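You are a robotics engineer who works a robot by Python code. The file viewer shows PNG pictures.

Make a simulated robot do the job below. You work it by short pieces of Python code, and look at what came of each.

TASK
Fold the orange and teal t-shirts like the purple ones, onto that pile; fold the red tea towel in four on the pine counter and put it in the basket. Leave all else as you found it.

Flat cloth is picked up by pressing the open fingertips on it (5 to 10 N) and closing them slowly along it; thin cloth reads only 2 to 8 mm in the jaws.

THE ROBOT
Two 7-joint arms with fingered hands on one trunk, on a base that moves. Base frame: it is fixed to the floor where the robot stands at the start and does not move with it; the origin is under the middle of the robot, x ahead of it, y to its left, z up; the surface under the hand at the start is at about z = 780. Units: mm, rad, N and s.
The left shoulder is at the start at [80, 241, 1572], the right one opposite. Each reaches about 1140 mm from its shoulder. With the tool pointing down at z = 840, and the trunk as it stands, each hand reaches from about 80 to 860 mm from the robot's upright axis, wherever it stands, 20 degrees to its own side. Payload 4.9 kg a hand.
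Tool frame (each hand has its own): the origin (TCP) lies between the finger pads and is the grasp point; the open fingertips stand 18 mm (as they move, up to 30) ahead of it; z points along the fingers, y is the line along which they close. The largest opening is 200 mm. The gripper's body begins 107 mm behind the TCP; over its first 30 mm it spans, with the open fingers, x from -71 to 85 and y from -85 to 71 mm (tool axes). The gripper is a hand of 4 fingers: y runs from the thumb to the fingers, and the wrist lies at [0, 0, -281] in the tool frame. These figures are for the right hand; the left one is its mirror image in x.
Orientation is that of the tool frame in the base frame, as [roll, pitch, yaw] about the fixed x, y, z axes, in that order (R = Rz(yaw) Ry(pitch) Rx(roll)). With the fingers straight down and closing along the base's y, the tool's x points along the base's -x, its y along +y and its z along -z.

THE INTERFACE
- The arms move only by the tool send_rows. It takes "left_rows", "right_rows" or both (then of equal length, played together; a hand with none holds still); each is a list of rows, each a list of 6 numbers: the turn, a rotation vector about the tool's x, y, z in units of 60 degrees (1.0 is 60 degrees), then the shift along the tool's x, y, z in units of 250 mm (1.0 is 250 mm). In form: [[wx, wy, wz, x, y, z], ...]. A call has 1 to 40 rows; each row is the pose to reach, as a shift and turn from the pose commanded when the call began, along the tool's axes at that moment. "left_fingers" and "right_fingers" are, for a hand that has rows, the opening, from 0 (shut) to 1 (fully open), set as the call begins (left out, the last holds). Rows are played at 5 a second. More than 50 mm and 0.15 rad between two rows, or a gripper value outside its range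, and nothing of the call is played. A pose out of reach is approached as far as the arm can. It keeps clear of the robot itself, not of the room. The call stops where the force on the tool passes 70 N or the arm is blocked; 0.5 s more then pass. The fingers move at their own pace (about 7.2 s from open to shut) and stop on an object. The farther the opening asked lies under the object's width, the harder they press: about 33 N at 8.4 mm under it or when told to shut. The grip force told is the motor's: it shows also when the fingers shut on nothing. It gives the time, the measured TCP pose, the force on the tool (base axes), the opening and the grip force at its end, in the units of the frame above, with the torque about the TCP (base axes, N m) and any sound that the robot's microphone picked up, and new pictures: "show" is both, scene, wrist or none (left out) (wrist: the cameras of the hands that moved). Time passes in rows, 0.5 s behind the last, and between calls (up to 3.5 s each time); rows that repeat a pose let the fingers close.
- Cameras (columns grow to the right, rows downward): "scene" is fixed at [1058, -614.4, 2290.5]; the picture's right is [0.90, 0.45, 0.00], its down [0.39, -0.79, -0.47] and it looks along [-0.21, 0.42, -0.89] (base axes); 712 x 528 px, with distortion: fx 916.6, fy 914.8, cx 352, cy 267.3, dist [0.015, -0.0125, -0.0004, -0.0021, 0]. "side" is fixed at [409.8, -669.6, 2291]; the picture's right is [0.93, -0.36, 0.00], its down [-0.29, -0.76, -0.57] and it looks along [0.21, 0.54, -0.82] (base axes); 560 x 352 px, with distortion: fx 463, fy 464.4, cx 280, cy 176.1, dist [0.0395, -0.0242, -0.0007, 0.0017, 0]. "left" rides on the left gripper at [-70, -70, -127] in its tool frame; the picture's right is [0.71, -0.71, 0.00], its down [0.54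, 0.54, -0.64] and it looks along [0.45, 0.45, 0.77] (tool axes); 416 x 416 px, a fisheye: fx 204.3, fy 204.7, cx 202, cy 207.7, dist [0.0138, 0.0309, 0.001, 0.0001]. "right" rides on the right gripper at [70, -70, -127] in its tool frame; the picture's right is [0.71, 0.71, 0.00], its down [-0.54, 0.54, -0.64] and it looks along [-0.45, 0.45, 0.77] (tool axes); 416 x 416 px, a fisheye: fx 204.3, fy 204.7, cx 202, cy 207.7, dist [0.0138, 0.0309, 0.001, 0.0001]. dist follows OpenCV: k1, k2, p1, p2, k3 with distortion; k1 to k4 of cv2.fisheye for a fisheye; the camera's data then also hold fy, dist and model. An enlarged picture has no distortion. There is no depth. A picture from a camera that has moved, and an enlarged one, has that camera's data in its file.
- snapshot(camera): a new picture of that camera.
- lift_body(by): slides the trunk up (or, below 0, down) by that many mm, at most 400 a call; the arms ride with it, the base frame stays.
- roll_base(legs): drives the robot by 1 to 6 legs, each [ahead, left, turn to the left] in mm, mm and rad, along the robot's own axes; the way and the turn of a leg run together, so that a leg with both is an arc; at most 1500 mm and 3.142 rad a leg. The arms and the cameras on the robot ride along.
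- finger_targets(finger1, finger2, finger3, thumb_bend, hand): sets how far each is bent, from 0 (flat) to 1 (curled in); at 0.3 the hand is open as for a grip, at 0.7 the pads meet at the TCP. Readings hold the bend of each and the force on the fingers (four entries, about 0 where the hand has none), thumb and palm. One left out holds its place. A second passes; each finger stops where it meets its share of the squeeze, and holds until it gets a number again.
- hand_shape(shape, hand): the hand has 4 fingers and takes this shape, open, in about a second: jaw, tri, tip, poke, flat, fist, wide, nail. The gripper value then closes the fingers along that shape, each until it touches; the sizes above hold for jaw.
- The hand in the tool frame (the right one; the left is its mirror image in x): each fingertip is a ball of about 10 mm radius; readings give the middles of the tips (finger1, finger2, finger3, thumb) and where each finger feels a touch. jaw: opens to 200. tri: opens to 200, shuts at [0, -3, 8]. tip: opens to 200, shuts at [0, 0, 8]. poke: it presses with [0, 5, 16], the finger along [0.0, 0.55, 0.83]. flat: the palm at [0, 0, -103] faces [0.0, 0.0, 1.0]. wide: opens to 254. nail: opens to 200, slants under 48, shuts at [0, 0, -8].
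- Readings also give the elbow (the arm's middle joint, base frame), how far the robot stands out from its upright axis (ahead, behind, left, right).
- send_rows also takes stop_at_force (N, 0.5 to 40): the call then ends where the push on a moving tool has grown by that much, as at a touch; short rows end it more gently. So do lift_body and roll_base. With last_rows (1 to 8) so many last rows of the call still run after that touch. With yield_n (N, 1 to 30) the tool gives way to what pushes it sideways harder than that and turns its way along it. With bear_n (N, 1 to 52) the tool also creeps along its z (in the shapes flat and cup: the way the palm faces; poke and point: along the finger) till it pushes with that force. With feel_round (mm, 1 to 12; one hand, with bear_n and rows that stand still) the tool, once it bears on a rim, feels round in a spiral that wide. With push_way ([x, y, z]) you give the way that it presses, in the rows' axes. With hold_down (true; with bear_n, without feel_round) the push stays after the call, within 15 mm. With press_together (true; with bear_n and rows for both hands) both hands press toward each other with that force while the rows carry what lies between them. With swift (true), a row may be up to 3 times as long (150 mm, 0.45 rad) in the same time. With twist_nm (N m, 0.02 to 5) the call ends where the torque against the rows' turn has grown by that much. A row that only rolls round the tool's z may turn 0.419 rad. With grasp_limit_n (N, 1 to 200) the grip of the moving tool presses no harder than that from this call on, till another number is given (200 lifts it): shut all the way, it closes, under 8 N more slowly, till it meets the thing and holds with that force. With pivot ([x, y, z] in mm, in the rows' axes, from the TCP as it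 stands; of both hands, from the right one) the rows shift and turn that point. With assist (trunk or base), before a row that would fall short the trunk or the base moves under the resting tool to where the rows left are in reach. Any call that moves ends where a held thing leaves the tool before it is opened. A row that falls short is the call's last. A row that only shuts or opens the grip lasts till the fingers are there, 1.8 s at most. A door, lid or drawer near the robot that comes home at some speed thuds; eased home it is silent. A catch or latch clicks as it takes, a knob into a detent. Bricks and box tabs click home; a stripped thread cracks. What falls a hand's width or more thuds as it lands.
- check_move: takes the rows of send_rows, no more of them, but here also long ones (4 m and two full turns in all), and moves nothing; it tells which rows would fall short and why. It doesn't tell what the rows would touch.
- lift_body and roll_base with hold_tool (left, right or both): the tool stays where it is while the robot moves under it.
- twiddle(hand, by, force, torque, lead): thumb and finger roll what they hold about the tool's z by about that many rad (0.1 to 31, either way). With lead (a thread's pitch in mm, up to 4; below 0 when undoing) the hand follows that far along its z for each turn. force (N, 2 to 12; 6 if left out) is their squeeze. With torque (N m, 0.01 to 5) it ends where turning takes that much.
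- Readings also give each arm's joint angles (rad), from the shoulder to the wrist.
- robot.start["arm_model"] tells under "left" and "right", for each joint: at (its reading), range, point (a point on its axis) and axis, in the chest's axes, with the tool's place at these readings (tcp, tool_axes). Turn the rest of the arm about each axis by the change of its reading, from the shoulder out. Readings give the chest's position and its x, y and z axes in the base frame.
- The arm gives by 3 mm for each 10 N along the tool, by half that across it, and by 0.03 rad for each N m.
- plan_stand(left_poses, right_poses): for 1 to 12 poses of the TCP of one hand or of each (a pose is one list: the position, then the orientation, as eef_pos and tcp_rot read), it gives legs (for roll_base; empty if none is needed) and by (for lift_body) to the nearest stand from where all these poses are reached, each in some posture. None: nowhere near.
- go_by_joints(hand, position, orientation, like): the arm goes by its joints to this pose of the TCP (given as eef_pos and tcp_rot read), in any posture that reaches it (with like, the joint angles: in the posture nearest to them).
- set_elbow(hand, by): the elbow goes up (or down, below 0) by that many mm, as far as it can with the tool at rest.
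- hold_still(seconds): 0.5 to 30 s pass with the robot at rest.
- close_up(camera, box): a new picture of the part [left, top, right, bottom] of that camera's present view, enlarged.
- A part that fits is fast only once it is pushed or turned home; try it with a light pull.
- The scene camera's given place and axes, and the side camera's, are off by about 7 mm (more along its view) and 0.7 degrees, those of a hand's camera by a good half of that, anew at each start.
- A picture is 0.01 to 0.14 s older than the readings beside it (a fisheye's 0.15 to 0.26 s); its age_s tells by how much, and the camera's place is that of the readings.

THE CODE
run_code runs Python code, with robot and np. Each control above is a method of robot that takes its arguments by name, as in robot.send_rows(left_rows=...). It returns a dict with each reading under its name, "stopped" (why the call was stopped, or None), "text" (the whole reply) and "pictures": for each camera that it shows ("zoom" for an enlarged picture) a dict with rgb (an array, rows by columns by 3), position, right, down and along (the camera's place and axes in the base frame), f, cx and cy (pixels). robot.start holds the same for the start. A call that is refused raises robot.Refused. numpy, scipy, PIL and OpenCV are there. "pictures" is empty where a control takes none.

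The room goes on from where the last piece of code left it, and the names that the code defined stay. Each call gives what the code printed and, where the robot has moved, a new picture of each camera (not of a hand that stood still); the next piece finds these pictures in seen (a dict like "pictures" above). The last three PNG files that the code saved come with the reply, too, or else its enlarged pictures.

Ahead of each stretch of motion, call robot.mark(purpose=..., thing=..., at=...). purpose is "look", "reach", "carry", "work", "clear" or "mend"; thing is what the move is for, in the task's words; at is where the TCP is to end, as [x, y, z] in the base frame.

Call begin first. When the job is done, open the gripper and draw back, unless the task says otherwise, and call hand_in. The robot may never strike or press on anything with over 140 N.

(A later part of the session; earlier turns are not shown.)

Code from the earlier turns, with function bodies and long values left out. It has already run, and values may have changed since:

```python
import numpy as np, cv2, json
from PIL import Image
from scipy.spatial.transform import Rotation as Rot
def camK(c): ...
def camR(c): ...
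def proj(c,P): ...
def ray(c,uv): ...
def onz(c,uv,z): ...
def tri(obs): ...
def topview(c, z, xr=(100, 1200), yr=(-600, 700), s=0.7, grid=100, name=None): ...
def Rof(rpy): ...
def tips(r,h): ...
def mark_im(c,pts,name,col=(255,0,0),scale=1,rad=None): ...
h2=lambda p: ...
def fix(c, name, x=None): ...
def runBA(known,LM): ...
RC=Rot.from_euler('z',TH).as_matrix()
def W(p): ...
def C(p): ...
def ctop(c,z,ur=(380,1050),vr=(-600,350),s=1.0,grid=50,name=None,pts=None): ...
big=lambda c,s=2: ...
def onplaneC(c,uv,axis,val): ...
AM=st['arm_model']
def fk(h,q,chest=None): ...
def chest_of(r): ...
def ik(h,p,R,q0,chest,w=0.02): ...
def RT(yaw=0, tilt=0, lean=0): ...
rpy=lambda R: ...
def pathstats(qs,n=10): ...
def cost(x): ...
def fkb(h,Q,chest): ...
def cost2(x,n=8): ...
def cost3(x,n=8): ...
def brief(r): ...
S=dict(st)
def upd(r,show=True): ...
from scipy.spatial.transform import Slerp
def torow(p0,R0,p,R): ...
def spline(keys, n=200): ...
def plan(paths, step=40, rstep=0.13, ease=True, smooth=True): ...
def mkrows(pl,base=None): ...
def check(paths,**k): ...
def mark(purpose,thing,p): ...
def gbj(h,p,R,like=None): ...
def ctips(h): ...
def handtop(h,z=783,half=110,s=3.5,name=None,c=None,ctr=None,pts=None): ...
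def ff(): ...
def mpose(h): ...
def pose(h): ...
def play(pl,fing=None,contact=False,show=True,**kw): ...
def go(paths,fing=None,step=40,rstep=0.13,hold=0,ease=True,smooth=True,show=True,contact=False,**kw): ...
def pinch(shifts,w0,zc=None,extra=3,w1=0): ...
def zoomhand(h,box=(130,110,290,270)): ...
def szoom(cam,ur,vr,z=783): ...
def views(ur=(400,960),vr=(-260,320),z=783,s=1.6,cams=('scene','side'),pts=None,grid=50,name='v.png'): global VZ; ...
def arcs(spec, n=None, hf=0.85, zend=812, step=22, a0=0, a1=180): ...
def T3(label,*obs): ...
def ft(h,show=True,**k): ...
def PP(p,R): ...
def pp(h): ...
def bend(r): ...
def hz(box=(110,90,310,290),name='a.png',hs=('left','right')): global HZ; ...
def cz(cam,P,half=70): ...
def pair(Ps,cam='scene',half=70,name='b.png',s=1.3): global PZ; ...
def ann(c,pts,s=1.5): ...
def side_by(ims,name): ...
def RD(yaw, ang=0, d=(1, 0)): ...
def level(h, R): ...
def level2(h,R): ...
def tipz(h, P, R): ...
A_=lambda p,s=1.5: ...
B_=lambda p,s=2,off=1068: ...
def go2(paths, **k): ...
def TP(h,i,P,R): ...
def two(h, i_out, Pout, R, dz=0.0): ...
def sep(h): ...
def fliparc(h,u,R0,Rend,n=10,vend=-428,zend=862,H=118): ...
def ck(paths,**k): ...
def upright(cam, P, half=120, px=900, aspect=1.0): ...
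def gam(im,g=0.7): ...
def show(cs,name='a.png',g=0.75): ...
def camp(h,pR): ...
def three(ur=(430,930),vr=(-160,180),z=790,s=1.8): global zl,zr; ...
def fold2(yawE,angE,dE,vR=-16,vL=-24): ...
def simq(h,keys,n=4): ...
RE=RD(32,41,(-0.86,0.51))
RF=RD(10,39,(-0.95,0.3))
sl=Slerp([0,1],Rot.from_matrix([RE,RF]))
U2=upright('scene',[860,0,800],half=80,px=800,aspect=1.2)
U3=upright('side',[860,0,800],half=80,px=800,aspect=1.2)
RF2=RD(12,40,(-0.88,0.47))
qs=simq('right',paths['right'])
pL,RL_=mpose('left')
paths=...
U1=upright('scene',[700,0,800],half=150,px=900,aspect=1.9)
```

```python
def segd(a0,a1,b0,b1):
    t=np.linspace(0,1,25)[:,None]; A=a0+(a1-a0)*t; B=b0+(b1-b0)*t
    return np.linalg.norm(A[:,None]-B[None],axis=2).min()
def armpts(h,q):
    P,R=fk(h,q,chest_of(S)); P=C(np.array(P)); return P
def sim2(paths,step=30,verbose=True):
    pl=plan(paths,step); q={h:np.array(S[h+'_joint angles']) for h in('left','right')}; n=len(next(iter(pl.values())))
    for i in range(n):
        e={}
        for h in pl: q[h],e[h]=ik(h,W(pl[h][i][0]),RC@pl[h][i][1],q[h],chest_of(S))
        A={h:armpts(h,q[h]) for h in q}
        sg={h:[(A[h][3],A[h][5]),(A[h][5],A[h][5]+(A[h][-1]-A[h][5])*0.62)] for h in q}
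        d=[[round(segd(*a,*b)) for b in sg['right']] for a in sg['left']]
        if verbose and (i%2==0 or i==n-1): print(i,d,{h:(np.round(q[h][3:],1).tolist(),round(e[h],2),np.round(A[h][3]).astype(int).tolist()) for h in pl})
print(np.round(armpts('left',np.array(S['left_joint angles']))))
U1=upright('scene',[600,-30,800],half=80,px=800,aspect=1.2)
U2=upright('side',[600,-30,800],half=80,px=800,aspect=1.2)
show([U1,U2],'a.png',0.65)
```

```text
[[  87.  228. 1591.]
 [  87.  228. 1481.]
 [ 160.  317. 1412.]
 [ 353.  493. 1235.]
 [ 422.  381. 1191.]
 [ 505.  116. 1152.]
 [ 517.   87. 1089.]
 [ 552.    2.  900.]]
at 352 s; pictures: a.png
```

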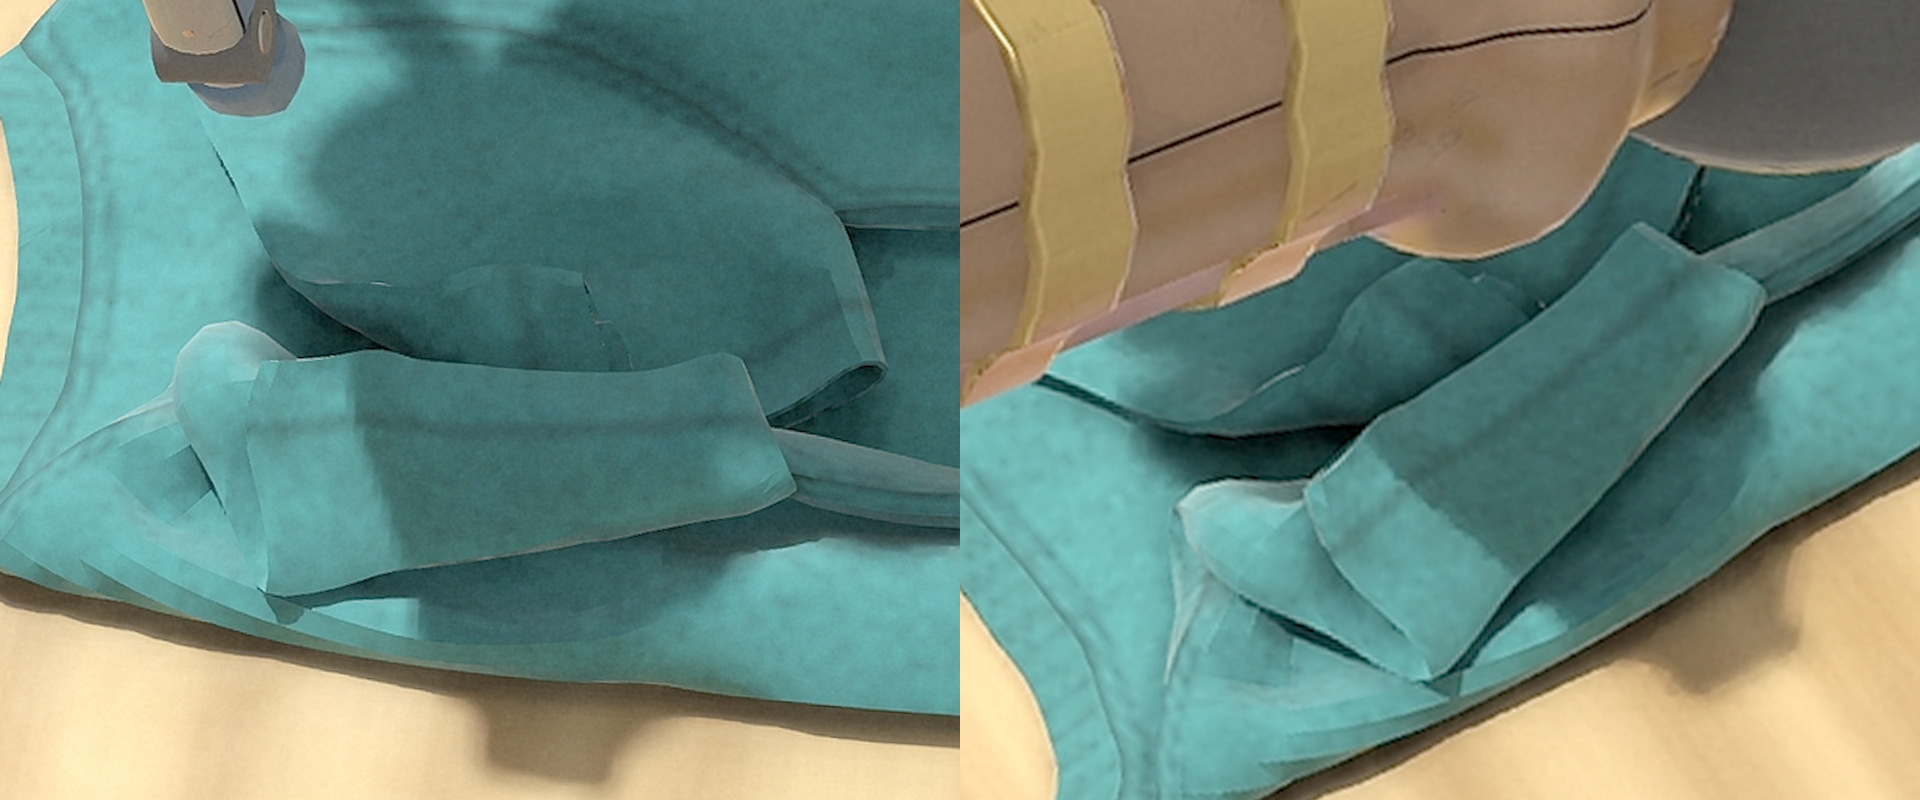

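```python
T3('fold near',(U1,(266,590)),(U2,(1430-960,680)))
T3('fold far',(U1,(795,490)),(U2,(1765-960,295)))
T3('cuff near',(U1,(262,365)),(U2,(1308-960,485)))
T3('cuff far',(U1,(735,355)),(U2,(1640-960,222)))
T3('ridge near',(U1,(215,330)),(U2,(1195-960,490)))
```

```text
fold near [564.4 -81.5 800.1] [1.2 1.2]
fold far [665.3 -48.4 809.3] [0.7 0.7]
cuff near [559.  -46.3 828.4] [0.3 0.3]
cuff far [650.  -25.6 819.7] [0.9 0.9]
ridge near [545.8 -25.  806.5] [0.4 0.4]
at 352 s; pictures: none, as the robot has not moved
```

```python
ft('left',show=False,finger2=bend(22),thumb_bend=bend(70))
print(S['left_fingertips'])
Rs_=RT(-180,10,20)
L_=[TP('left',1,[590,-70,868],RT(-180,10,4)),TP('left',1,[603,-98,835],Rs_),TP('left',1,[604,-90,811],Rs_),TP('left',1,[604,-55,812],Rs_),TP('left',1,[602,-15,820],Rs_),TP('left',1,[600,28,825],Rs_),TP('left',1,[590,58,846],Rs_)]
Rw=RD(20,34,(-0.98,0.2))
R_=[PP([868,-20,880],RD(20,35,(-0.94,0.33)))]+[PP([874,-26,872],Rw)]*6
paths={'left':L_,'right':R_}
print(ck(paths,step=22)); sim2(paths)
```

```text
[[26.3, 0.1, -61.4], [0.4, 23.0, 8.6], [-15.7, 0.3, -32.7], [-0.6, -61.9, 6.4]]
15 rows: every row is in reach
0 [[180, 201], [172, 185]] {'left': ([1.9, 0.8, -1.1, -0.3], np.float64(0.0), [377, 470, 1238]), 'right': ([1.1, -2.3, 1.1, 2.7], np.float64(0.0), [514, -239, 1336])}
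2 [[133, 192], [133, 178]] {'left': ([1.8, 0.8, -1.3, -0.1], np.float64(0.0), [431, 398, 1248]), 'right': ([1.1, -2.3, 1.1, 2.7], np.float64(0.0), [514, -250, 1335])}
4 [[104, 197], [104, 199]] {'left': ([1.6, 0.9, -1.5, -0.1], np.float64(0.0), [471, 293, 1258]), 'right': ([1.1, -2.4, 1.0, 2.7], np.float64(0.0), [513, -265, 1333])}
6 [[124, 199], [146, 230]] {'left': ([1.3, 0.9, -1.6, -0.1], np.float64(0.0), [470, 203, 1249]), 'right': ([1.1, -2.4, 1.0, 2.7], np.float64(0.0), [511, -282, 1329])}
8 [[128, 184], [133, 195]] {'left': ([1.5, 0.9, -1.6, -0.1], np.float64(0.0), [471, 262, 1251]), 'right': ([1.1, -2.4, 1.0, 2.7], np.float64(0.0), [511, -282, 1329])}
10 [[131, 174], [131, 172]] {'left': ([1.6, 0.8, -1.6, -0.1], np.float64(0.0), [467, 318, 1259]), 'right': ([1.1, -2.4, 1.0, 2.7], np.float64(0.0), [511, -282, 1329])}
12 [[139, 177], [139, 171]] {'left': ([1.7, 0.8, -1.6, -0.0], np.float64(0.0), [463, 359, 1273]), 'right': ([1.1, -2.4, 1.0, 2.7], np.float64(0.0), [511, -282, 1329])}
at 353 s; pictures: scene, left, side
```

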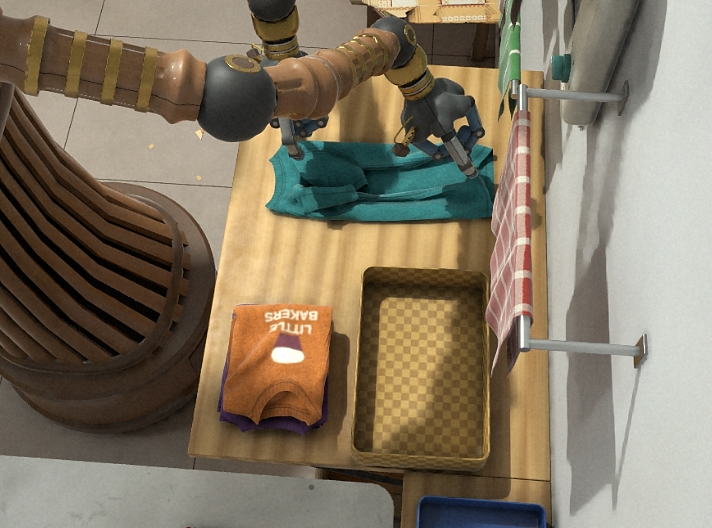

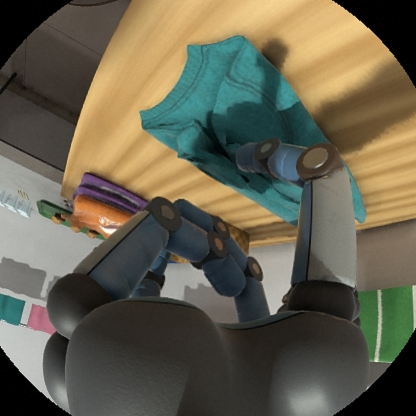

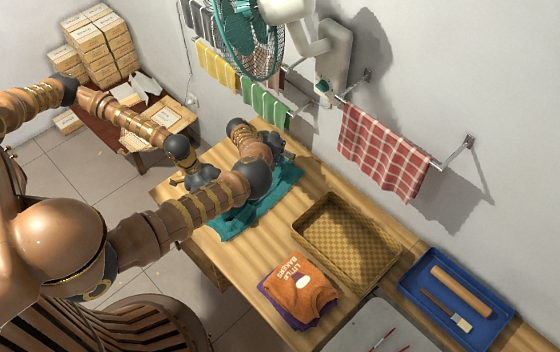

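```python
Rs_=RT(-180,27,18)
L_=[TP('left',1,[584,-66,872],RT(-180,24,0)),TP('left',1,[602,-98,836],Rs_),TP('left',1,[604,-90,811],Rs_),TP('left',1,[604,-55,812],Rs_),TP('left',1,[602,-15,820],Rs_),TP('left',1,[600,28,825],Rs_),TP('left',1,[585,58,848],Rs_)]
Rw=RD(20,29,(-1,-0.1))
R_=[PP([878,-28,884],RD(20,30,(-1,0.05)))]+[PP([882,-32,882],Rw)]*6
paths={'left':L_,'right':R_}
print(ck(paths,step=22)); sim2(paths)
```

```text
16 rows: every row is in reach
0 [[204, 221], [193, 203]] {'left': ([2.0, 0.8, -1.1, -0.3], np.float64(0.0), [366, 475, 1230]), 'right': ([1.1, -2.3, 1.1, 2.7], np.float64(0.0), [515, -250, 1337])}
2 [[211, 248], [208, 226]] {'left': ([1.9, 0.6, -1.3, -0.1], np.float64(0.0), [399, 416, 1219]), 'right': ([1.1, -2.3, 1.0, 2.6], np.float64(0.0), [514, -284, 1338])}
4 [[207, 273], [207, 252]] {'left': ([1.8, 0.5, -1.5, 0.1], np.float64(0.0), [434, 319, 1211]), 'right': ([1.1, -2.3, 0.9, 2.6], np.float64(0.0), [510, -313, 1335])}
6 [[223, 280], [225, 280]] {'left': ([1.5, 0.5, -1.6, 0.1], np.float64(0.0), [437, 230, 1200]), 'right': ([1.1, -2.2, 0.8, 2.5], np.float64(0.0), [508, -324, 1333])}
8 [[234, 278], [234, 272]] {'left': ([1.6, 0.4, -1.6, 0.1], np.float64(0.0), [434, 288, 1203]), 'right': ([1.1, -2.2, 0.8, 2.5], np.float64(0.0), [508, -324, 1333])}
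10 [[248, 277], [248, 269]] {'left': ([1.7, 0.4, -1.6, 0.1], np.float64(0.0), [429, 345, 1214]), 'right': ([1.1, -2.2, 0.8, 2.5], np.float64(0.0), [508, -324, 1333])}
12 [[264, 291], [264, 279]] {'left': ([1.9, 0.4, -1.7, 0.1], np.float64(0.0), [423, 384, 1227]), 'right': ([1.1, -2.2, 0.8, 2.5], np.float64(0.0), [508, -324, 1333])}
at 353 s; pictures: scene, side
```

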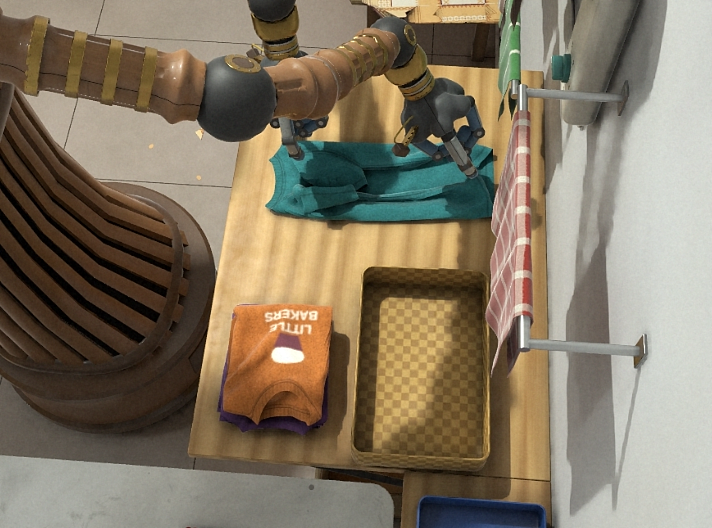

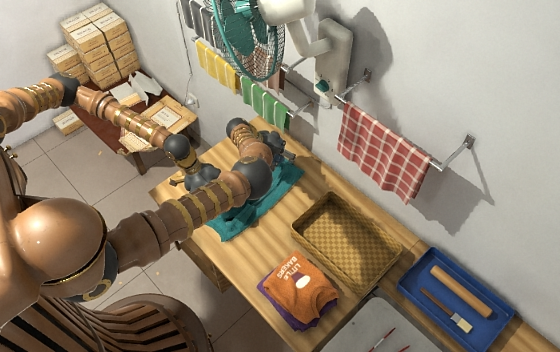

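```python
mark('work','teal t-shirt (lay right sleeve flat)',L_[-1][0])
r=go2(paths,step=22,hold=1)
U1=upright('scene',[700,0,800],half=150,px=900,aspect=1.9)
show([U1],'a.png',0.7)
zl=fix(robot.close_up(camera='left',box=[60,0,360,300])['pictures']['zoom'],'left')
Image.fromarray(np.hstack([gam(big(zl)),gam(ctop(zl,800,ur=(450,770),vr=(-150,170),s=2.6,grid=50))[:832]])).save('b.png')
```

```text
17 rows
t=356.2 stopped=None
 left C=[577.1  77.4 861.6] F=[ 1.  -1.6 -1.4] w=83.1 gf=0.0 q=[ 0.53  1.01 -2.08  1.87  0.41 -1.67  0.11] elb=[ 421.  385. 1225.]
 right C=[878.  -33.3 889.5] F=[-1.  -0.2  1.5] w=61.1 gf=0.1 q=[ 0.28  1.27 -1.98  1.18 -2.26  0.84  2.55] elb=[ 506. -330. 1335.]
at 356 s; pictures: scene, right, left, side, a.png, b.png
```

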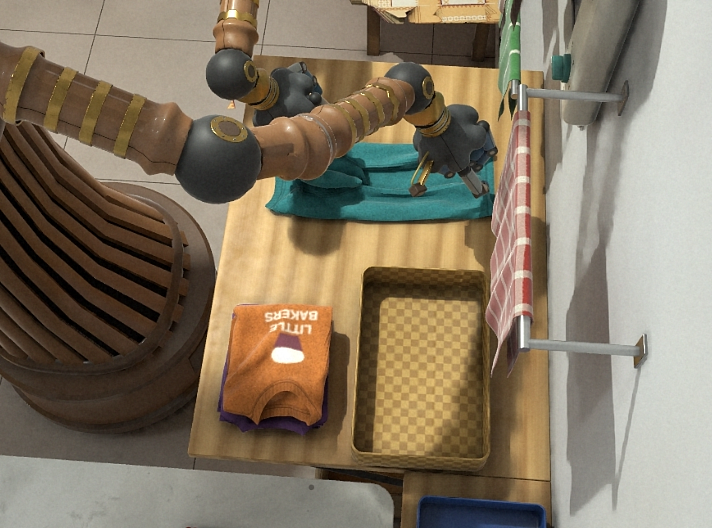

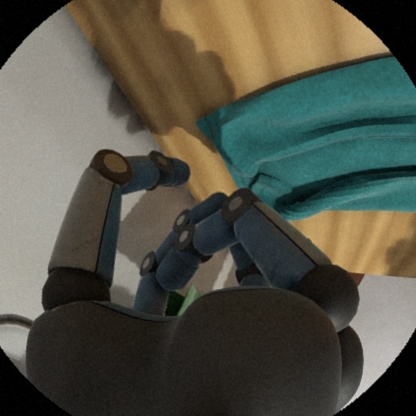

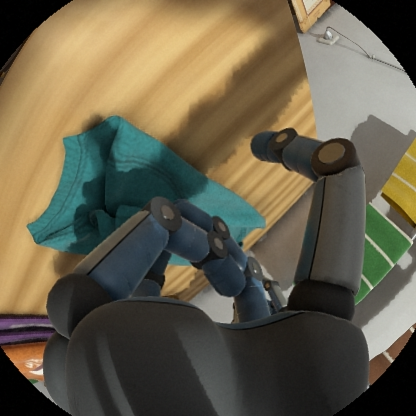

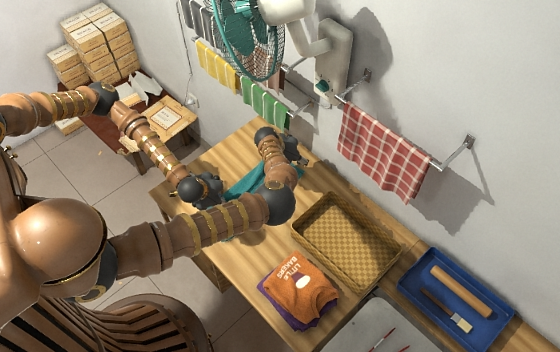

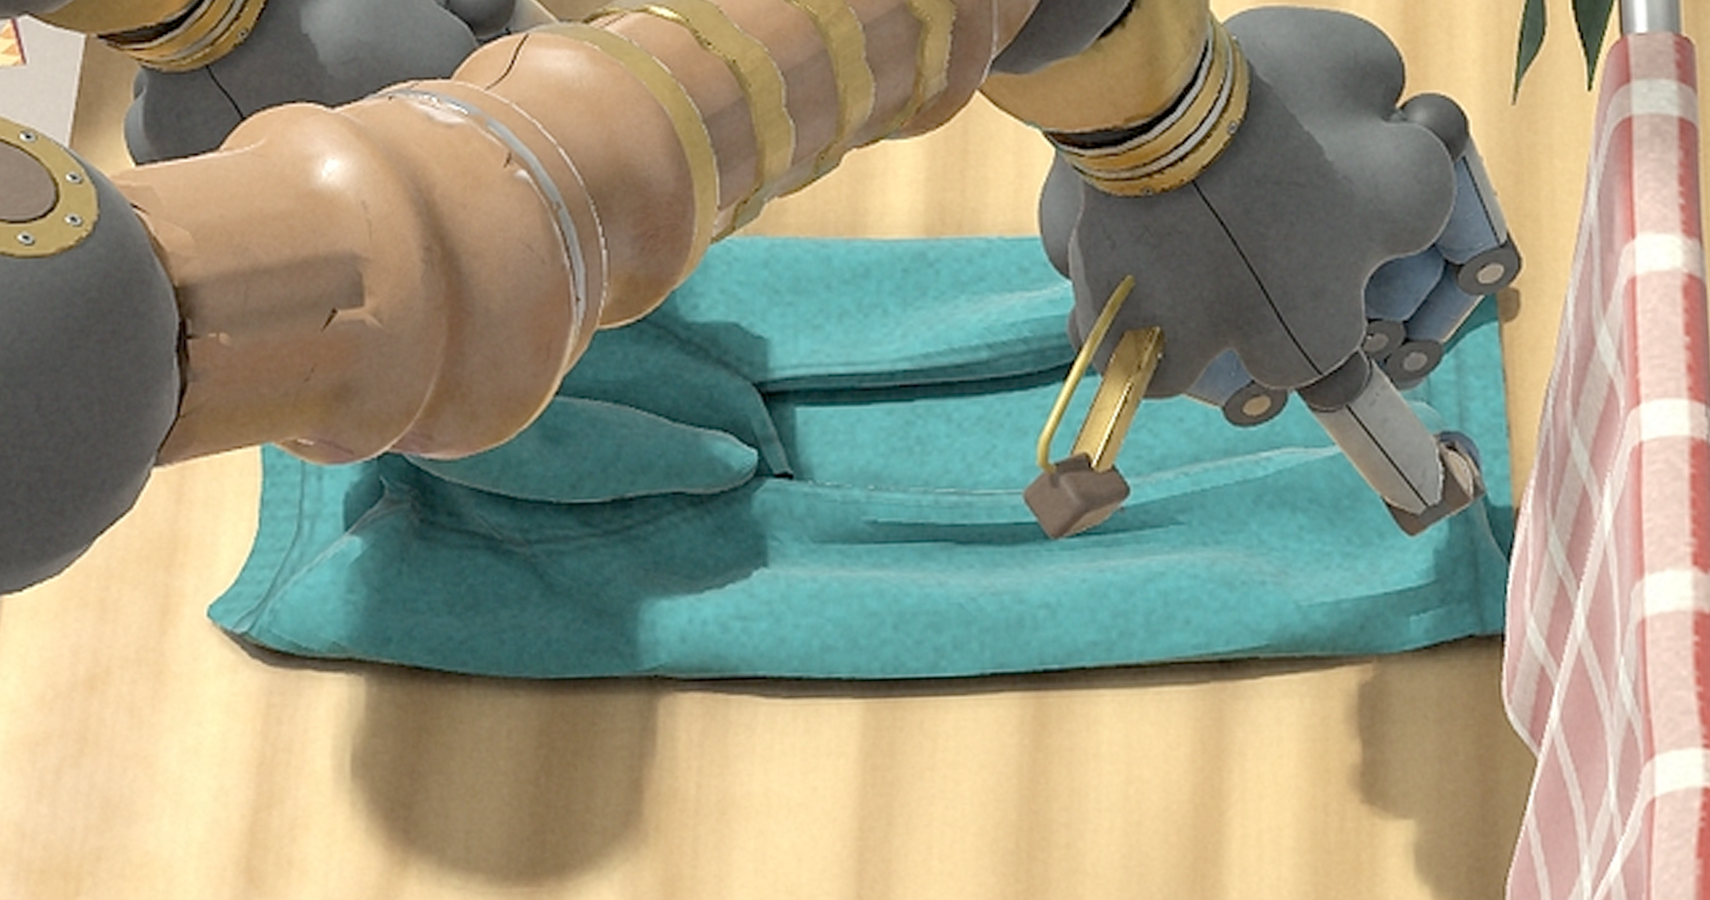

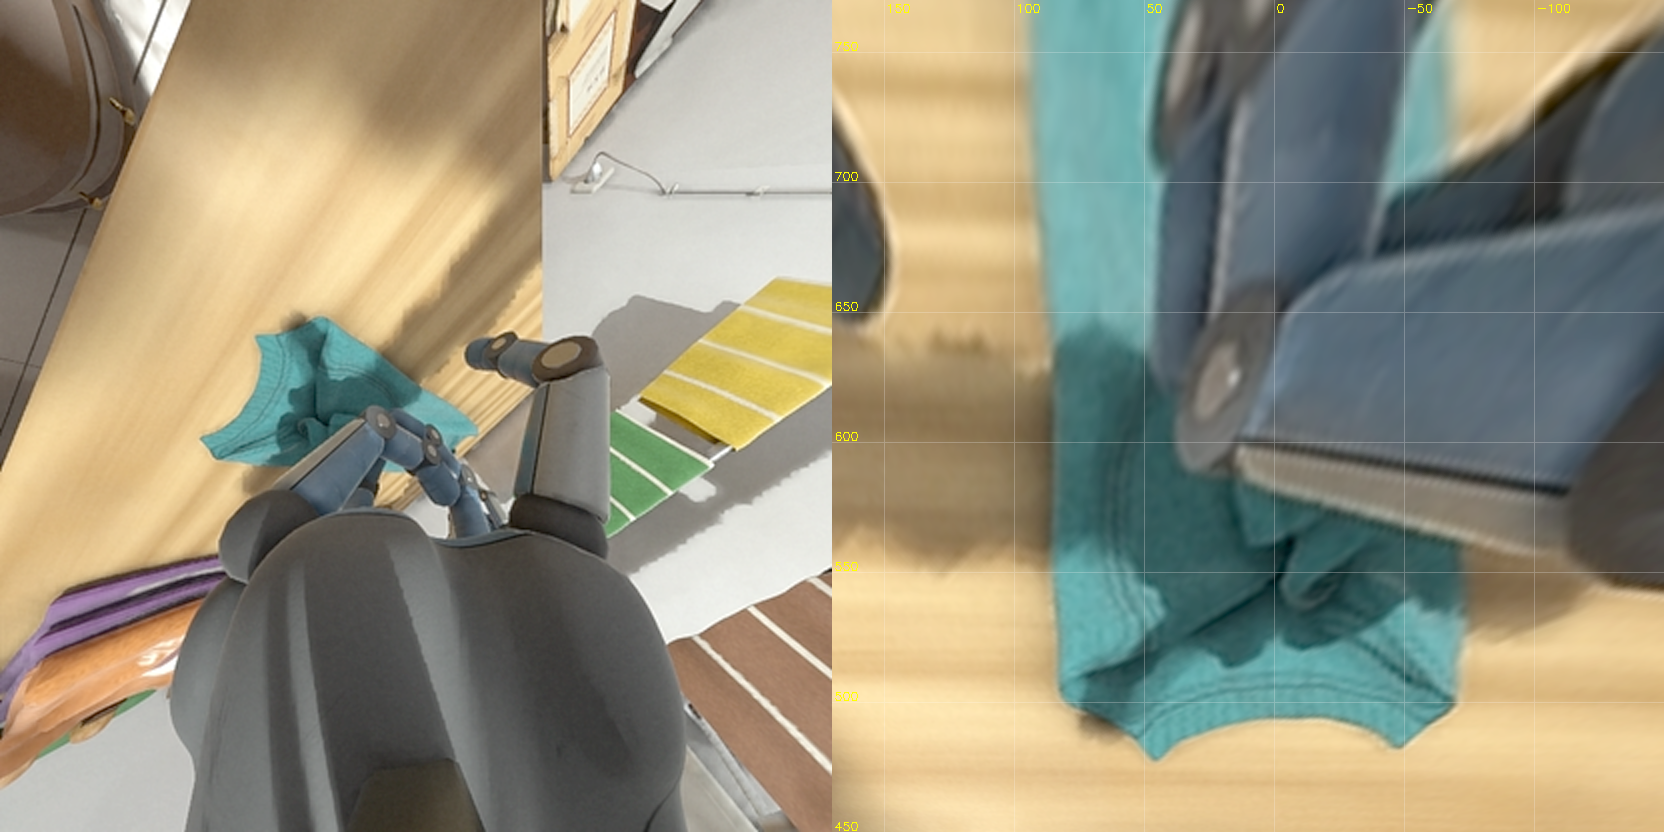

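```python
def ydir(yaw): return RT(yaw)[:2,1]
Fp=np.array([659,108.])
def rotp(p,a):
    a=np.radians(a); d=np.array(p[:2],float)-Fp; return Fp+np.array([d[0]*np.cos(a)-d[1]*np.sin(a),d[0]*np.sin(a)+d[1]*np.cos(a)])
def RLt(a): y=-168+a; v=16*ydir(y)+np.array([-8,0]); return RD(y,np.linalg.norm(v),v)
def RRt(a): y=66+a; v=(27+3*(1+a/90))*ydir(y)+np.array([-3,0]); return RD(y,np.linalg.norm(v),v)
pl0=[527,62]; pr0=[884,-30]; zc_=792.0
appr={'left':[TP('left',1,[535,62,822],RLt(0)),TP('left',1,pl0+[zc_],RLt(0))],'right':[TP('right',1,pr0+[822],RRt(0)),TP('right',1,pr0+[zc_],RRt(0))]}
arc={'left':[TP('left',1,list(rotp(pl0,a))+[zc_],RLt(a)) for a in range(-10,-91,-10)],'right':[TP('right',1,list(rotp(pr0,a))+[zc_],RRt(a)) for a in range(-10,-91,-10)]}
allp={h:appr[h]+arc[h] for h in appr}
print(ck(allp,step=30)); sim2(allp,step=40)
print([np.round(camp('right',x)) for x in allp['right'][::2]])
for h in allp:
    f=np.array(S[h+'_fingertips'][3]); print(h,[np.round(p+R@f).tolist() for p,R in allp[h][1::3]])
```

```text
24 rows: every row is in reach
0 [[258, 288], [258, 277]] {'left': ([1.9, 0.4, -1.7, 0.1], np.float64(0.0), [419, 386, 1225]), 'right': ([1.1, -2.2, 0.8, 2.4], np.float64(0.0), [510, -315, 1336])}
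2 [[244, 281], [244, 273]] {'left': ([1.8, 0.5, -1.7, 0.1], np.float64(0.0), [415, 389, 1222]), 'right': ([1.0, -2.2, 0.9, 2.3], np.float64(0.0), [515, -290, 1342])}
4 [[222, 271], [222, 264]] {'left': ([1.8, 0.6, -1.7, 0.0], np.float64(0.0), [408, 392, 1215]), 'right': ([1.0, -2.1, 0.9, 2.1], np.float64(0.0), [515, -259, 1339])}
6 [[193, 257], [193, 252]] {'left': ([1.8, 0.7, -1.7, 0.0], np.float64(0.0), [399, 394, 1206]), 'right': ([0.8, -2.1, 0.9, 1.8], np.float64(0.0), [509, -222, 1326])}
8 [[185, 263], [185, 257]] {'left': ([1.8, 0.7, -1.6, -0.0], np.float64(0.0), [390, 394, 1196]), 'right': ([0.7, -2.1, 0.9, 1.8], np.float64(0.0), [491, -189, 1291])}
10 [[237, 259], [237, 255]] {'left': ([1.8, 0.6, -1.5, -0.2], np.float64(0.0), [398, 431, 1230]), 'right': ([1.0, -2.2, 1.0, 2.1], np.float64(0.0), [504, -254, 1309])}
12 [[257, 258], [255, 255]] {'left': ([1.9, 0.6, -1.4, -0.4], np.float64(0.0), [408, 458, 1270]), 'right': ([1.2, -2.2, 1.2, 2.4], np.float64(0.0), [504, -298, 1314])}
14 [[255, 255], [253, 253]] {'left': ([1.9, 0.6, -1.2, -0.6], np.float64(0.0), [418, 476, 1309]), 'right': ([1.3, -2.1, 1.3, 2.7], np.float64(0.0), [497, -331, 1309])}
16 [[251, 251], [250, 250]] {'left': ([1.9, 0.5, -1.1, -0.8], np.float64(0.0), [429, 483, 1345]), 'right': ([1.4, -2.1, 1.5, 3.0], np.float64(0.0), [486, -353, 1295])}
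18 [[248, 248], [248, 248]] {'left': ([1.8, 0.5, -0.9, -0.9], np.float64(0.0), [440, 482, 1373]), 'right': ([1.5, -2.4, 1.8, 3.0], np.float64(0.0), [398, -381, 1180])}
20 [[245, 245], [245, 245]] {'left': ([1.8, 0.5, -0.8, -1.0], np.float64(0.0), [451, 474, 1393]), 'right': ([1.6, -2.7, 2.0, 3.0], np.float64(0.0), [319, -353, 1108])}
[array([857., -98., 983.]), array([ 819., -132.,  952.]), array([ 729., -177.,  951.]), array([ 627., -188.,  950.]), array([ 527., -164.,  950.]), array([ 441., -107.,  949.])]
left [[507.0, 144.0, 816.0], [544.0, 213.0, 822.0], [611.0, 255.0, 827.0], [690.0, 258.0, 830.0]]
right [[918.0, -46.0, 819.0], [807.0, -156.0, 818.0], [656.0, -195.0, 816.0], [504.0, -154.0, 814.0]]
at 356 s; pictures: scene, side
```

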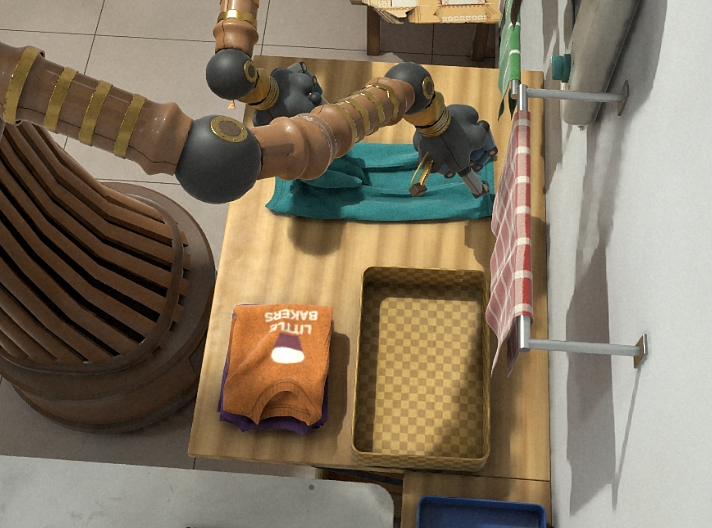

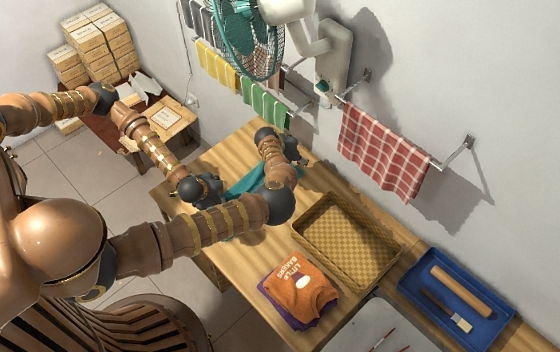

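```python
print(np.round(AM['right']['range'],2).tolist())
def RRt(a):
    y=90+a*0.8; v=(29+7*a/90)*ydir(y)+np.array([-3+4*a/90,0]); return RD(y,np.linalg.norm(v),v)
appr['right']=[TP('right',1,pr0+[822],RRt(0)),TP('right',1,pr0+[zc_],RRt(0))]
arc['right']=[TP('right',1,list(rotp(pr0,a))+[zc_],RRt(a)) for a in range(-10,-91,-10)]
allp={h:appr[h]+arc[h] for h in appr}
print(ck(allp,step=30)); sim2(allp,step=40)
def simv(h,keys,q0,du=0,dv=0,dz=0,n=4):
    cp,ca=chest_of(S); cp=cp+W([du,dv,dz]); q=np.array(q0,float); prev=None
    for p,R in keys:
        if prev is None: q,e=ik(h,W(p),RC@R,q,(cp,ca),w=0.004); q,e=ik(h,W(p),RC@R,q,(cp,ca))
        else:
            sl=Slerp([0,1],Rot.from_matrix([prev[1],R]))
            for i in range(1,n+1): q,e=ik(h,W(prev[0]+(p-prev[0])*i/n),RC@sl(i/n).as_matrix(),q,(cp,ca))
        prev=(p,R); P,_=fk(h,q,(cp,ca)); print(h,np.round(p),np.round(q,2),round(e,3),'elb',np.round(C(P[3])),'wr',np.round(C(P[5])))
    return q
for y in(0,15):
    keys=[PP([512,-108,795],RT(y,25,0)),PP([512,-250,920],RT(y,25,10)),PP([500,-470,880],RT(y,25,20)),PP([500,-150,795],RT(y,25,0)),PP([500,-330,1000],RT(y,25,20)),PP([500,-480,895],RT(y,25,45))]
    simv('right',keys,[0.5,1.0,-1.9,1.8,-2.4,1.4,2.7],57,-191)
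```

```text
[[-1.87, 1.87], [-1.15, 2.16], [-2.57, 2.57], [0.03, 2.57], [-2.86, 2.86], [-2.01, 2.01], [-3.0, 3.0]]
27 rows: every row is in reach
0 [[259, 286], [259, 275]] {'left': ([1.9, 0.4, -1.7, 0.1], np.float64(0.0), [420, 385, 1226]), 'right': ([1.1, -2.2, 0.8, 2.5], np.float64(0.0), [509, -321, 1335])}
2 [[249, 277], [249, 269]] {'left': ([1.8, 0.5, -1.7, 0.1], np.float64(0.0), [418, 387, 1224]), 'right': ([1.1, -2.2, 0.8, 2.3], np.float64(0.0), [513, -309, 1343])}
4 [[238, 268], [238, 262]] {'left': ([1.8, 0.6, -1.7, 0.1], np.float64(0.0), [414, 389, 1221]), 'right': ([1.1, -2.2, 0.8, 2.1], np.float64(0.0), [516, -296, 1349])}
6 [[227, 260], [227, 256]] {'left': ([1.8, 0.6, -1.7, 0.0], np.float64(0.0), [409, 392, 1216]), 'right': ([1.0, -2.1, 0.7, 1.9], np.float64(0.0), [518, -282, 1351])}
8 [[216, 252], [216, 249]] {'left': ([1.8, 0.7, -1.7, 0.0], np.float64(0.0), [402, 393, 1208]), 'right': ([1.0, -2.1, 0.7, 1.6], np.float64(0.0), [518, -265, 1348])}
10 [[207, 252], [207, 249]] {'left': ([1.7, 0.7, -1.6, 0.0], np.float64(0.0), [390, 390, 1193]), 'right': ([0.9, -2.1, 0.6, 1.4], np.float64(0.0), [509, -240, 1321])}
12 [[243, 255], [243, 253]] {'left': ([1.8, 0.7, -1.5, -0.1], np.float64(0.0), [395, 419, 1217]), 'right': ([1.1, -2.3, 0.7, 1.8], np.float64(0.0), [511, -288, 1330])}
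14 [[256, 256], [255, 255]] {'left': ([1.9, 0.6, -1.4, -0.3], np.float64(0.0), [404, 448, 1254]), 'right': ([1.3, -2.4, 0.9, 2.0], np.float64(0.0), [506, -337, 1336])}
16 [[257, 257], [257, 257]] {'left': ([1.9, 0.6, -1.3, -0.5], np.float64(0.0), [414, 470, 1293]), 'right': ([1.5, -2.4, 1.1, 2.3], np.float64(0.0), [496, -374, 1331])}
18 [[259, 259], [259, 259]] {'left': ([1.9, 0.5, -1.2, -0.7], np.float64(0.0), [424, 481, 1329]), 'right': ([1.6, -2.4, 1.2, 2.5], np.float64(0.0), [483, -395, 1317])}
20 [[262, 262], [262, 262]] {'left': ([1.9, 0.5, -1.0, -0.9], np.float64(0.0), [435, 483, 1360]), 'right': ([1.7, -2.4, 1.4, 2.7], np.float64(0.0), [471, -403, 1296])}
22 [[266, 266], [266, 266]] {'left': ([1.8, 0.5, -0.9, -1.0], np.float64(0.0), [446, 478, 1384]), 'right': ([1.8, -2.4, 1.5, 2.9], np.float64(0.0), [459, -401, 1272])}
23 [[268, 268], [268, 268]] {'left': ([1.8, 0.5, -0.8, -1.0], np.float64(0.0), [451, 474, 1394]), 'right': ([1.8, -2.4, 1.5, 3.0], np.float64(0.0), [454, -397, 1260])}
right [ 509. -108.  802.] [ 0.48  0.62 -1.89  1.8  -2.85  1.53  2.99] 0.501 elb [ 385. -525. 1109.] wr [ 443. -115. 1076.]
right [ 509. -251.  927.] [ 1.05  0.87 -2.22  2.32 -2.85  1.45  2.99] 0.128 elb [ 337. -712. 1174.] wr [ 406. -303. 1184.]
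right [ 497. -473.  887.] [ 1.62  1.25 -2.46  2.25 -2.67  0.66  2.61] 0.0 elb [ 155. -861. 1310.] wr [ 385. -569. 1126.]
right [ 497. -150.  802.] [ 0.64  0.65 -2.02  1.88 -2.85  1.52  2.99] 0.521 elb [ 373. -567. 1113.] wr [ 434. -158. 1078.]
right [ 497. -333. 1007.] [ 1.34  1.16 -2.27  2.54 -2.72  1.14  2.93] 0.0 elb [ 269. -826. 1276.] wr [ 385. -429. 1246.]
right [ 498. -486.  900.] [ 1.85  1.12 -2.31  1.99 -1.42  0.66  1.27] 0.001 elb [  71. -830. 1262.] wr [ 414. -684. 1080.]
right [ 509. -108.  802.] [ 0.37  0.74 -2.    1.8  -2.85  1.52  2.99] 0.203 elb [ 430. -513. 1140.] wr [ 411. -105. 1066.]
right [ 509. -251.  927.] [ 0.88  1.04 -2.26  2.33 -2.85  1.39  2.99] 0.043 elb [ 410. -711. 1233.] wr [ 396. -300. 1180.]
right [ 497. -473.  887.] [ 1.62  1.25 -2.46  2.25 -2.67  0.66  2.35] 0.0 elb [ 156. -861. 1310.] wr [ 385. -569. 1126.]
right [ 497. -150.  802.] [ 0.5   0.77 -2.1   1.89 -2.85  1.52  2.99] 0.255 elb [ 424. -554. 1146.] wr [ 405. -147. 1068.]
right [ 497. -333. 1007.] [ 1.29  1.21 -2.28  2.54 -2.74  1.11  2.74] 0.0 elb [ 291. -829. 1297.] wr [ 385. -429. 1246.]
right [ 498. -486.  900.] [ 1.85  1.12 -2.31  1.99 -1.42  0.66  1.01] 0.001 elb [  71. -830. 1262.] wr [ 414. -684. 1080.]
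at 356 s; pictures: scene, side
```

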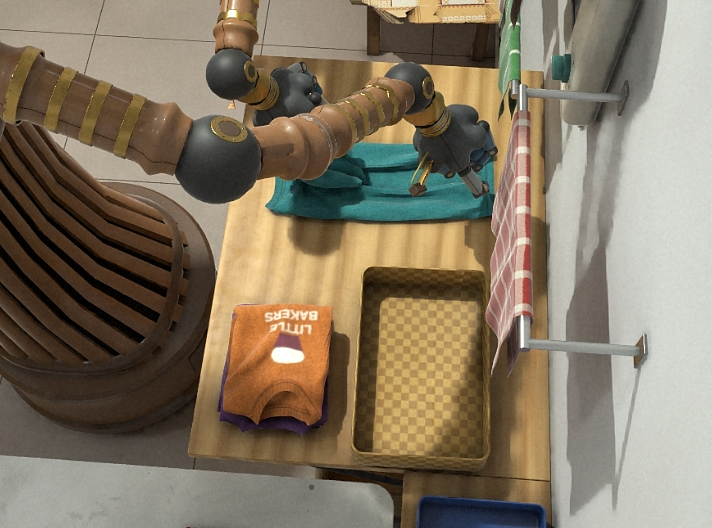

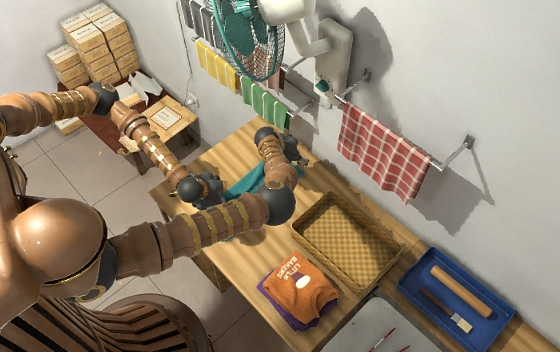

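```python
def RRt(a):
    y=66+a; v=(29+8*a/90)*ydir(y)+np.array([-3+3*a/90,0]); return RD(y,np.linalg.norm(v),v)
qn=np.array(S['right_joint angles']); ch_=chest_of(S)
best=None
for ang in range(36,62,2):
    for az in range(205,250,3):
        R=RD(35,ang,(np.cos(np.radians(az)),np.sin(np.radians(az)))); p=PP([868,-36,892],R)
        q,e=ik('right',W(p[0]),RC@R,qn,ch_)
        if e<0.02 and (best is None or abs(q[5]-0.2)+0.004*ang<best[0]): best=(abs(q[5]-0.2)+0.004*ang,ang,az,q,p)
print(best[:4]); pA=best[4]
print(ck({'right':[pA]},step=30)); sim2({'right':[pA]})
```

```text
(np.float64(0.20487203076645766), 50, 229, array([ 0.56383588,  1.16101211, -1.98506344,  1.21859057, -1.73125991,
        0.19512797,  1.66988068]))
5 rows: every row is in reach
0 [[272, 291], [272, 280]] {'right': ([1.2, -2.3, 0.7, 2.5], np.float64(0.0), [500, -353, 1328])}
2 [[294, 303], [294, 294]] {'right': ([1.3, -2.3, 0.4, 2.4], np.float64(0.0), [478, -408, 1316])}
4 [[325, 333], [323, 314]] {'right': ([1.2, -2.2, 0.0, 2.4], np.float64(0.0), [485, -416, 1342])}
at 356 s; pictures: scene, side
```

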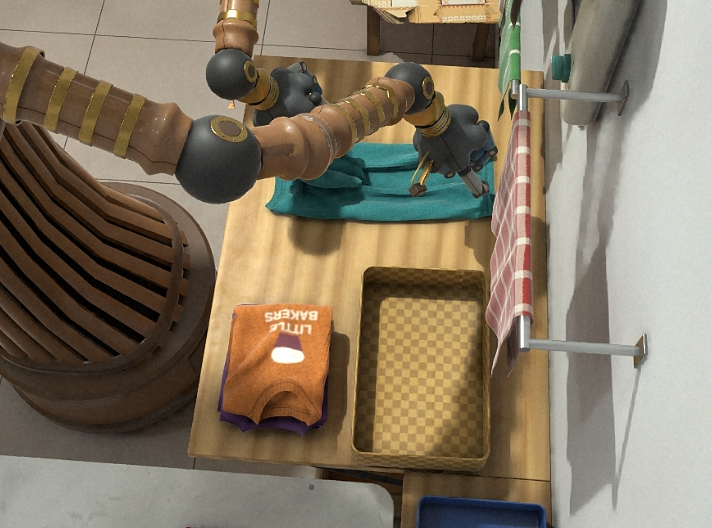

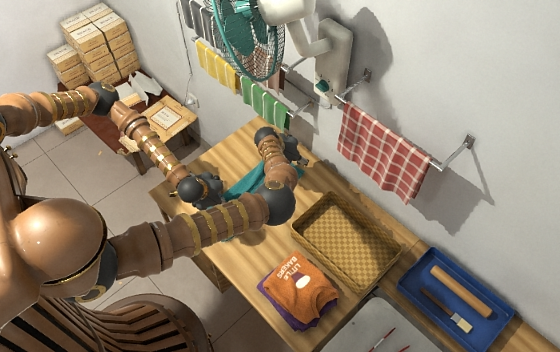

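```python
def jpath(h,q0,q1,n=8):
    for t in np.linspace(0,1,n+1):
        P,R=fk(h,q0+(q1-q0)*t,chest_of(S)); R=RC.T@R; p=C(P[-1]); print(round(t,2),np.round(p),'cam',np.round(camp(h,(p,R))),'wr',np.round(C(P[5])))
Rg_=RD(55,40,(-0.8,-0.6)); pB=PP([870,-36,885],Rg_)
qB,e=ik('right',W(pB[0]),RC@Rg_,np.array([0.5,1.2,-2.0,1.2,1.0,-0.35,-1.3]),ch_); print(np.round(qB,2),e)
print('direct'); jpath('right',qn,qB)
RA_=RD(40,45,(-0.72,-0.7)); pA=PP([868,-36,890],RA_)
qA,e=ik('right',W(pA[0]),RC@RA_,np.array([0.5,1.2,-2.0,1.2,-2.2,0.2,2.3]),ch_); print(np.round(qA,2),e)
print('two step'); jpath('right',qA,qB)
```

```text
[ 0.48  1.22 -1.99  1.26  0.88 -0.44 -1.27] 9.175613127559541e-05
direct
0.0 [874. -35. 893.] cam [ 776. -130.  979.] wr [ 737.  -48. 1138.]
0.12 [819.  20. 878.] cam [ 767. -108.  960.] wr [ 736.  -61. 1134.]
0.25 [790.  74. 897.] cam [769. -77. 950.] wr [ 735.  -74. 1130.]
0.38 [794. 110. 935.] cam [784. -49. 954.] wr [ 734.  -87. 1125.]
0.5 [823. 118. 969.] cam [810. -42. 966.] wr [ 732.  -99. 1121.]
0.62 [864.  97. 985.] cam [836. -62. 977.] wr [ 730. -112. 1117.]
0.75 [894.  53. 973.] cam [ 850. -102.  980.] wr [ 727. -124. 1113.]
0.88 [898.   2. 937.] cam [ 845. -146.  973.] wr [ 724. -136. 1110.]
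1.0 [866. -39. 891.] cam [ 826. -179.  960.] wr [ 721. -147. 1106.]
[ 0.48  1.29 -2.14  1.25 -2.19  0.2   2.22] 9.335547191159376e-05
two step
0.0 [864. -40. 896.] cam [ 807. -186.  932.] wr [ 722. -178. 1094.]
0.12 [854.  -9. 911.] cam [ 810. -162.  936.] wr [ 721. -174. 1095.]
0.25 [858.  13. 933.] cam [ 820. -143.  945.] wr [ 721. -170. 1097.]
0.38 [874.  21. 955.] cam [ 834. -135.  957.] wr [ 721. -166. 1098.]
0.5 [894.  15. 966.] cam [ 846. -138.  968.] wr [ 721. -162. 1100.]
0.62 [909.  -1. 964.] cam [ 852. -152.  974.] wr [ 721. -158. 1101.]
0.75 [913. -21. 946.] cam [ 850. -167.  974.] wr [ 721. -154. 1103.]
0.88 [899. -36. 919.] cam [ 841. -178.  968.] wr [ 721. -151. 1104.]
1.0 [866. -39. 891.] cam [ 826. -179.  960.] wr [ 721. -147. 1106.]
at 356 s; pictures: none, as the robot has not moved
```

```python
pA=PP([838,-45,885],RD(40,47,(-0.68,-0.73))); pB=PP([845,-42,875],Rg_)
qA,e=ik('right',W(pA[0]),RC@pA[1],np.array([0.5,1.2,-2.0,1.2,-2.2,0.2,2.3]),ch_)
qB,e2=ik('right',W(pB[0]),RC@pB[1],np.array([0.5,1.2,-2.0,1.2,1.0,-0.35,-1.3]),ch_); print(np.round(qA,2),np.round(qB,2))
mark('reach','teal t-shirt (hem corner and shoulder, to turn it)',appr['right'][-1][0])
r=go({'right':[pA],'left':[TP('left',1,[535,62,835],RLt(0))]},step=30)
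qA=np.array(S['right_joint angles']); jpath('right',qA,qB)
```

```text
[ 0.57  1.24 -2.11  1.34 -2.27  0.19  2.22] [ 0.54  1.17 -1.98  1.34  0.78 -0.48 -1.23]
5 rows
t=358.4 stopped=None
 left C=[529.6  81.7 848.6] F=[-0.5 -3.7  0.4] w=83.1 gf=0.0 q=[ 0.6   0.94 -1.94  1.82  0.74 -1.68  0.03] elb=[ 398.  398. 1206.]
 right C=[833.2 -48.6 890.5] F=[-0.5  1.1  2.2] w=61.1 gf=0.1 q=[ 0.58  1.26 -2.13  1.36 -2.31  0.18  2.28] elb=[ 461. -450. 1325.]
0.0 [830. -51. 895.] cam [ 775. -200.  924.] wr [ 690. -202. 1086.]
0.12 [821. -19. 911.] cam [ 780. -174.  928.] wr [ 691. -195. 1087.]
0.25 [827.   4. 935.] cam [ 791. -153.  939.] wr [ 692. -189. 1088.]
0.38 [844.  13. 957.] cam [ 806. -144.  951.] wr [ 693. -183. 1089.]
0.5 [867.   7. 968.] cam [ 820. -147.  962.] wr [ 694. -177. 1090.]
0.62 [885.  -9. 963.] cam [ 827. -160.  967.] wr [ 694. -171. 1092.]
0.75 [889. -29. 943.] cam [ 826. -175.  965.] wr [ 695. -165. 1093.]
0.88 [875. -44. 912.] cam [ 816. -186.  959.] wr [ 696. -160. 1094.]
1.0 [841. -46. 880.] cam [ 801. -186.  949.] wr [ 696. -154. 1095.]
at 358 s; pictures: scene, right, left, side
```

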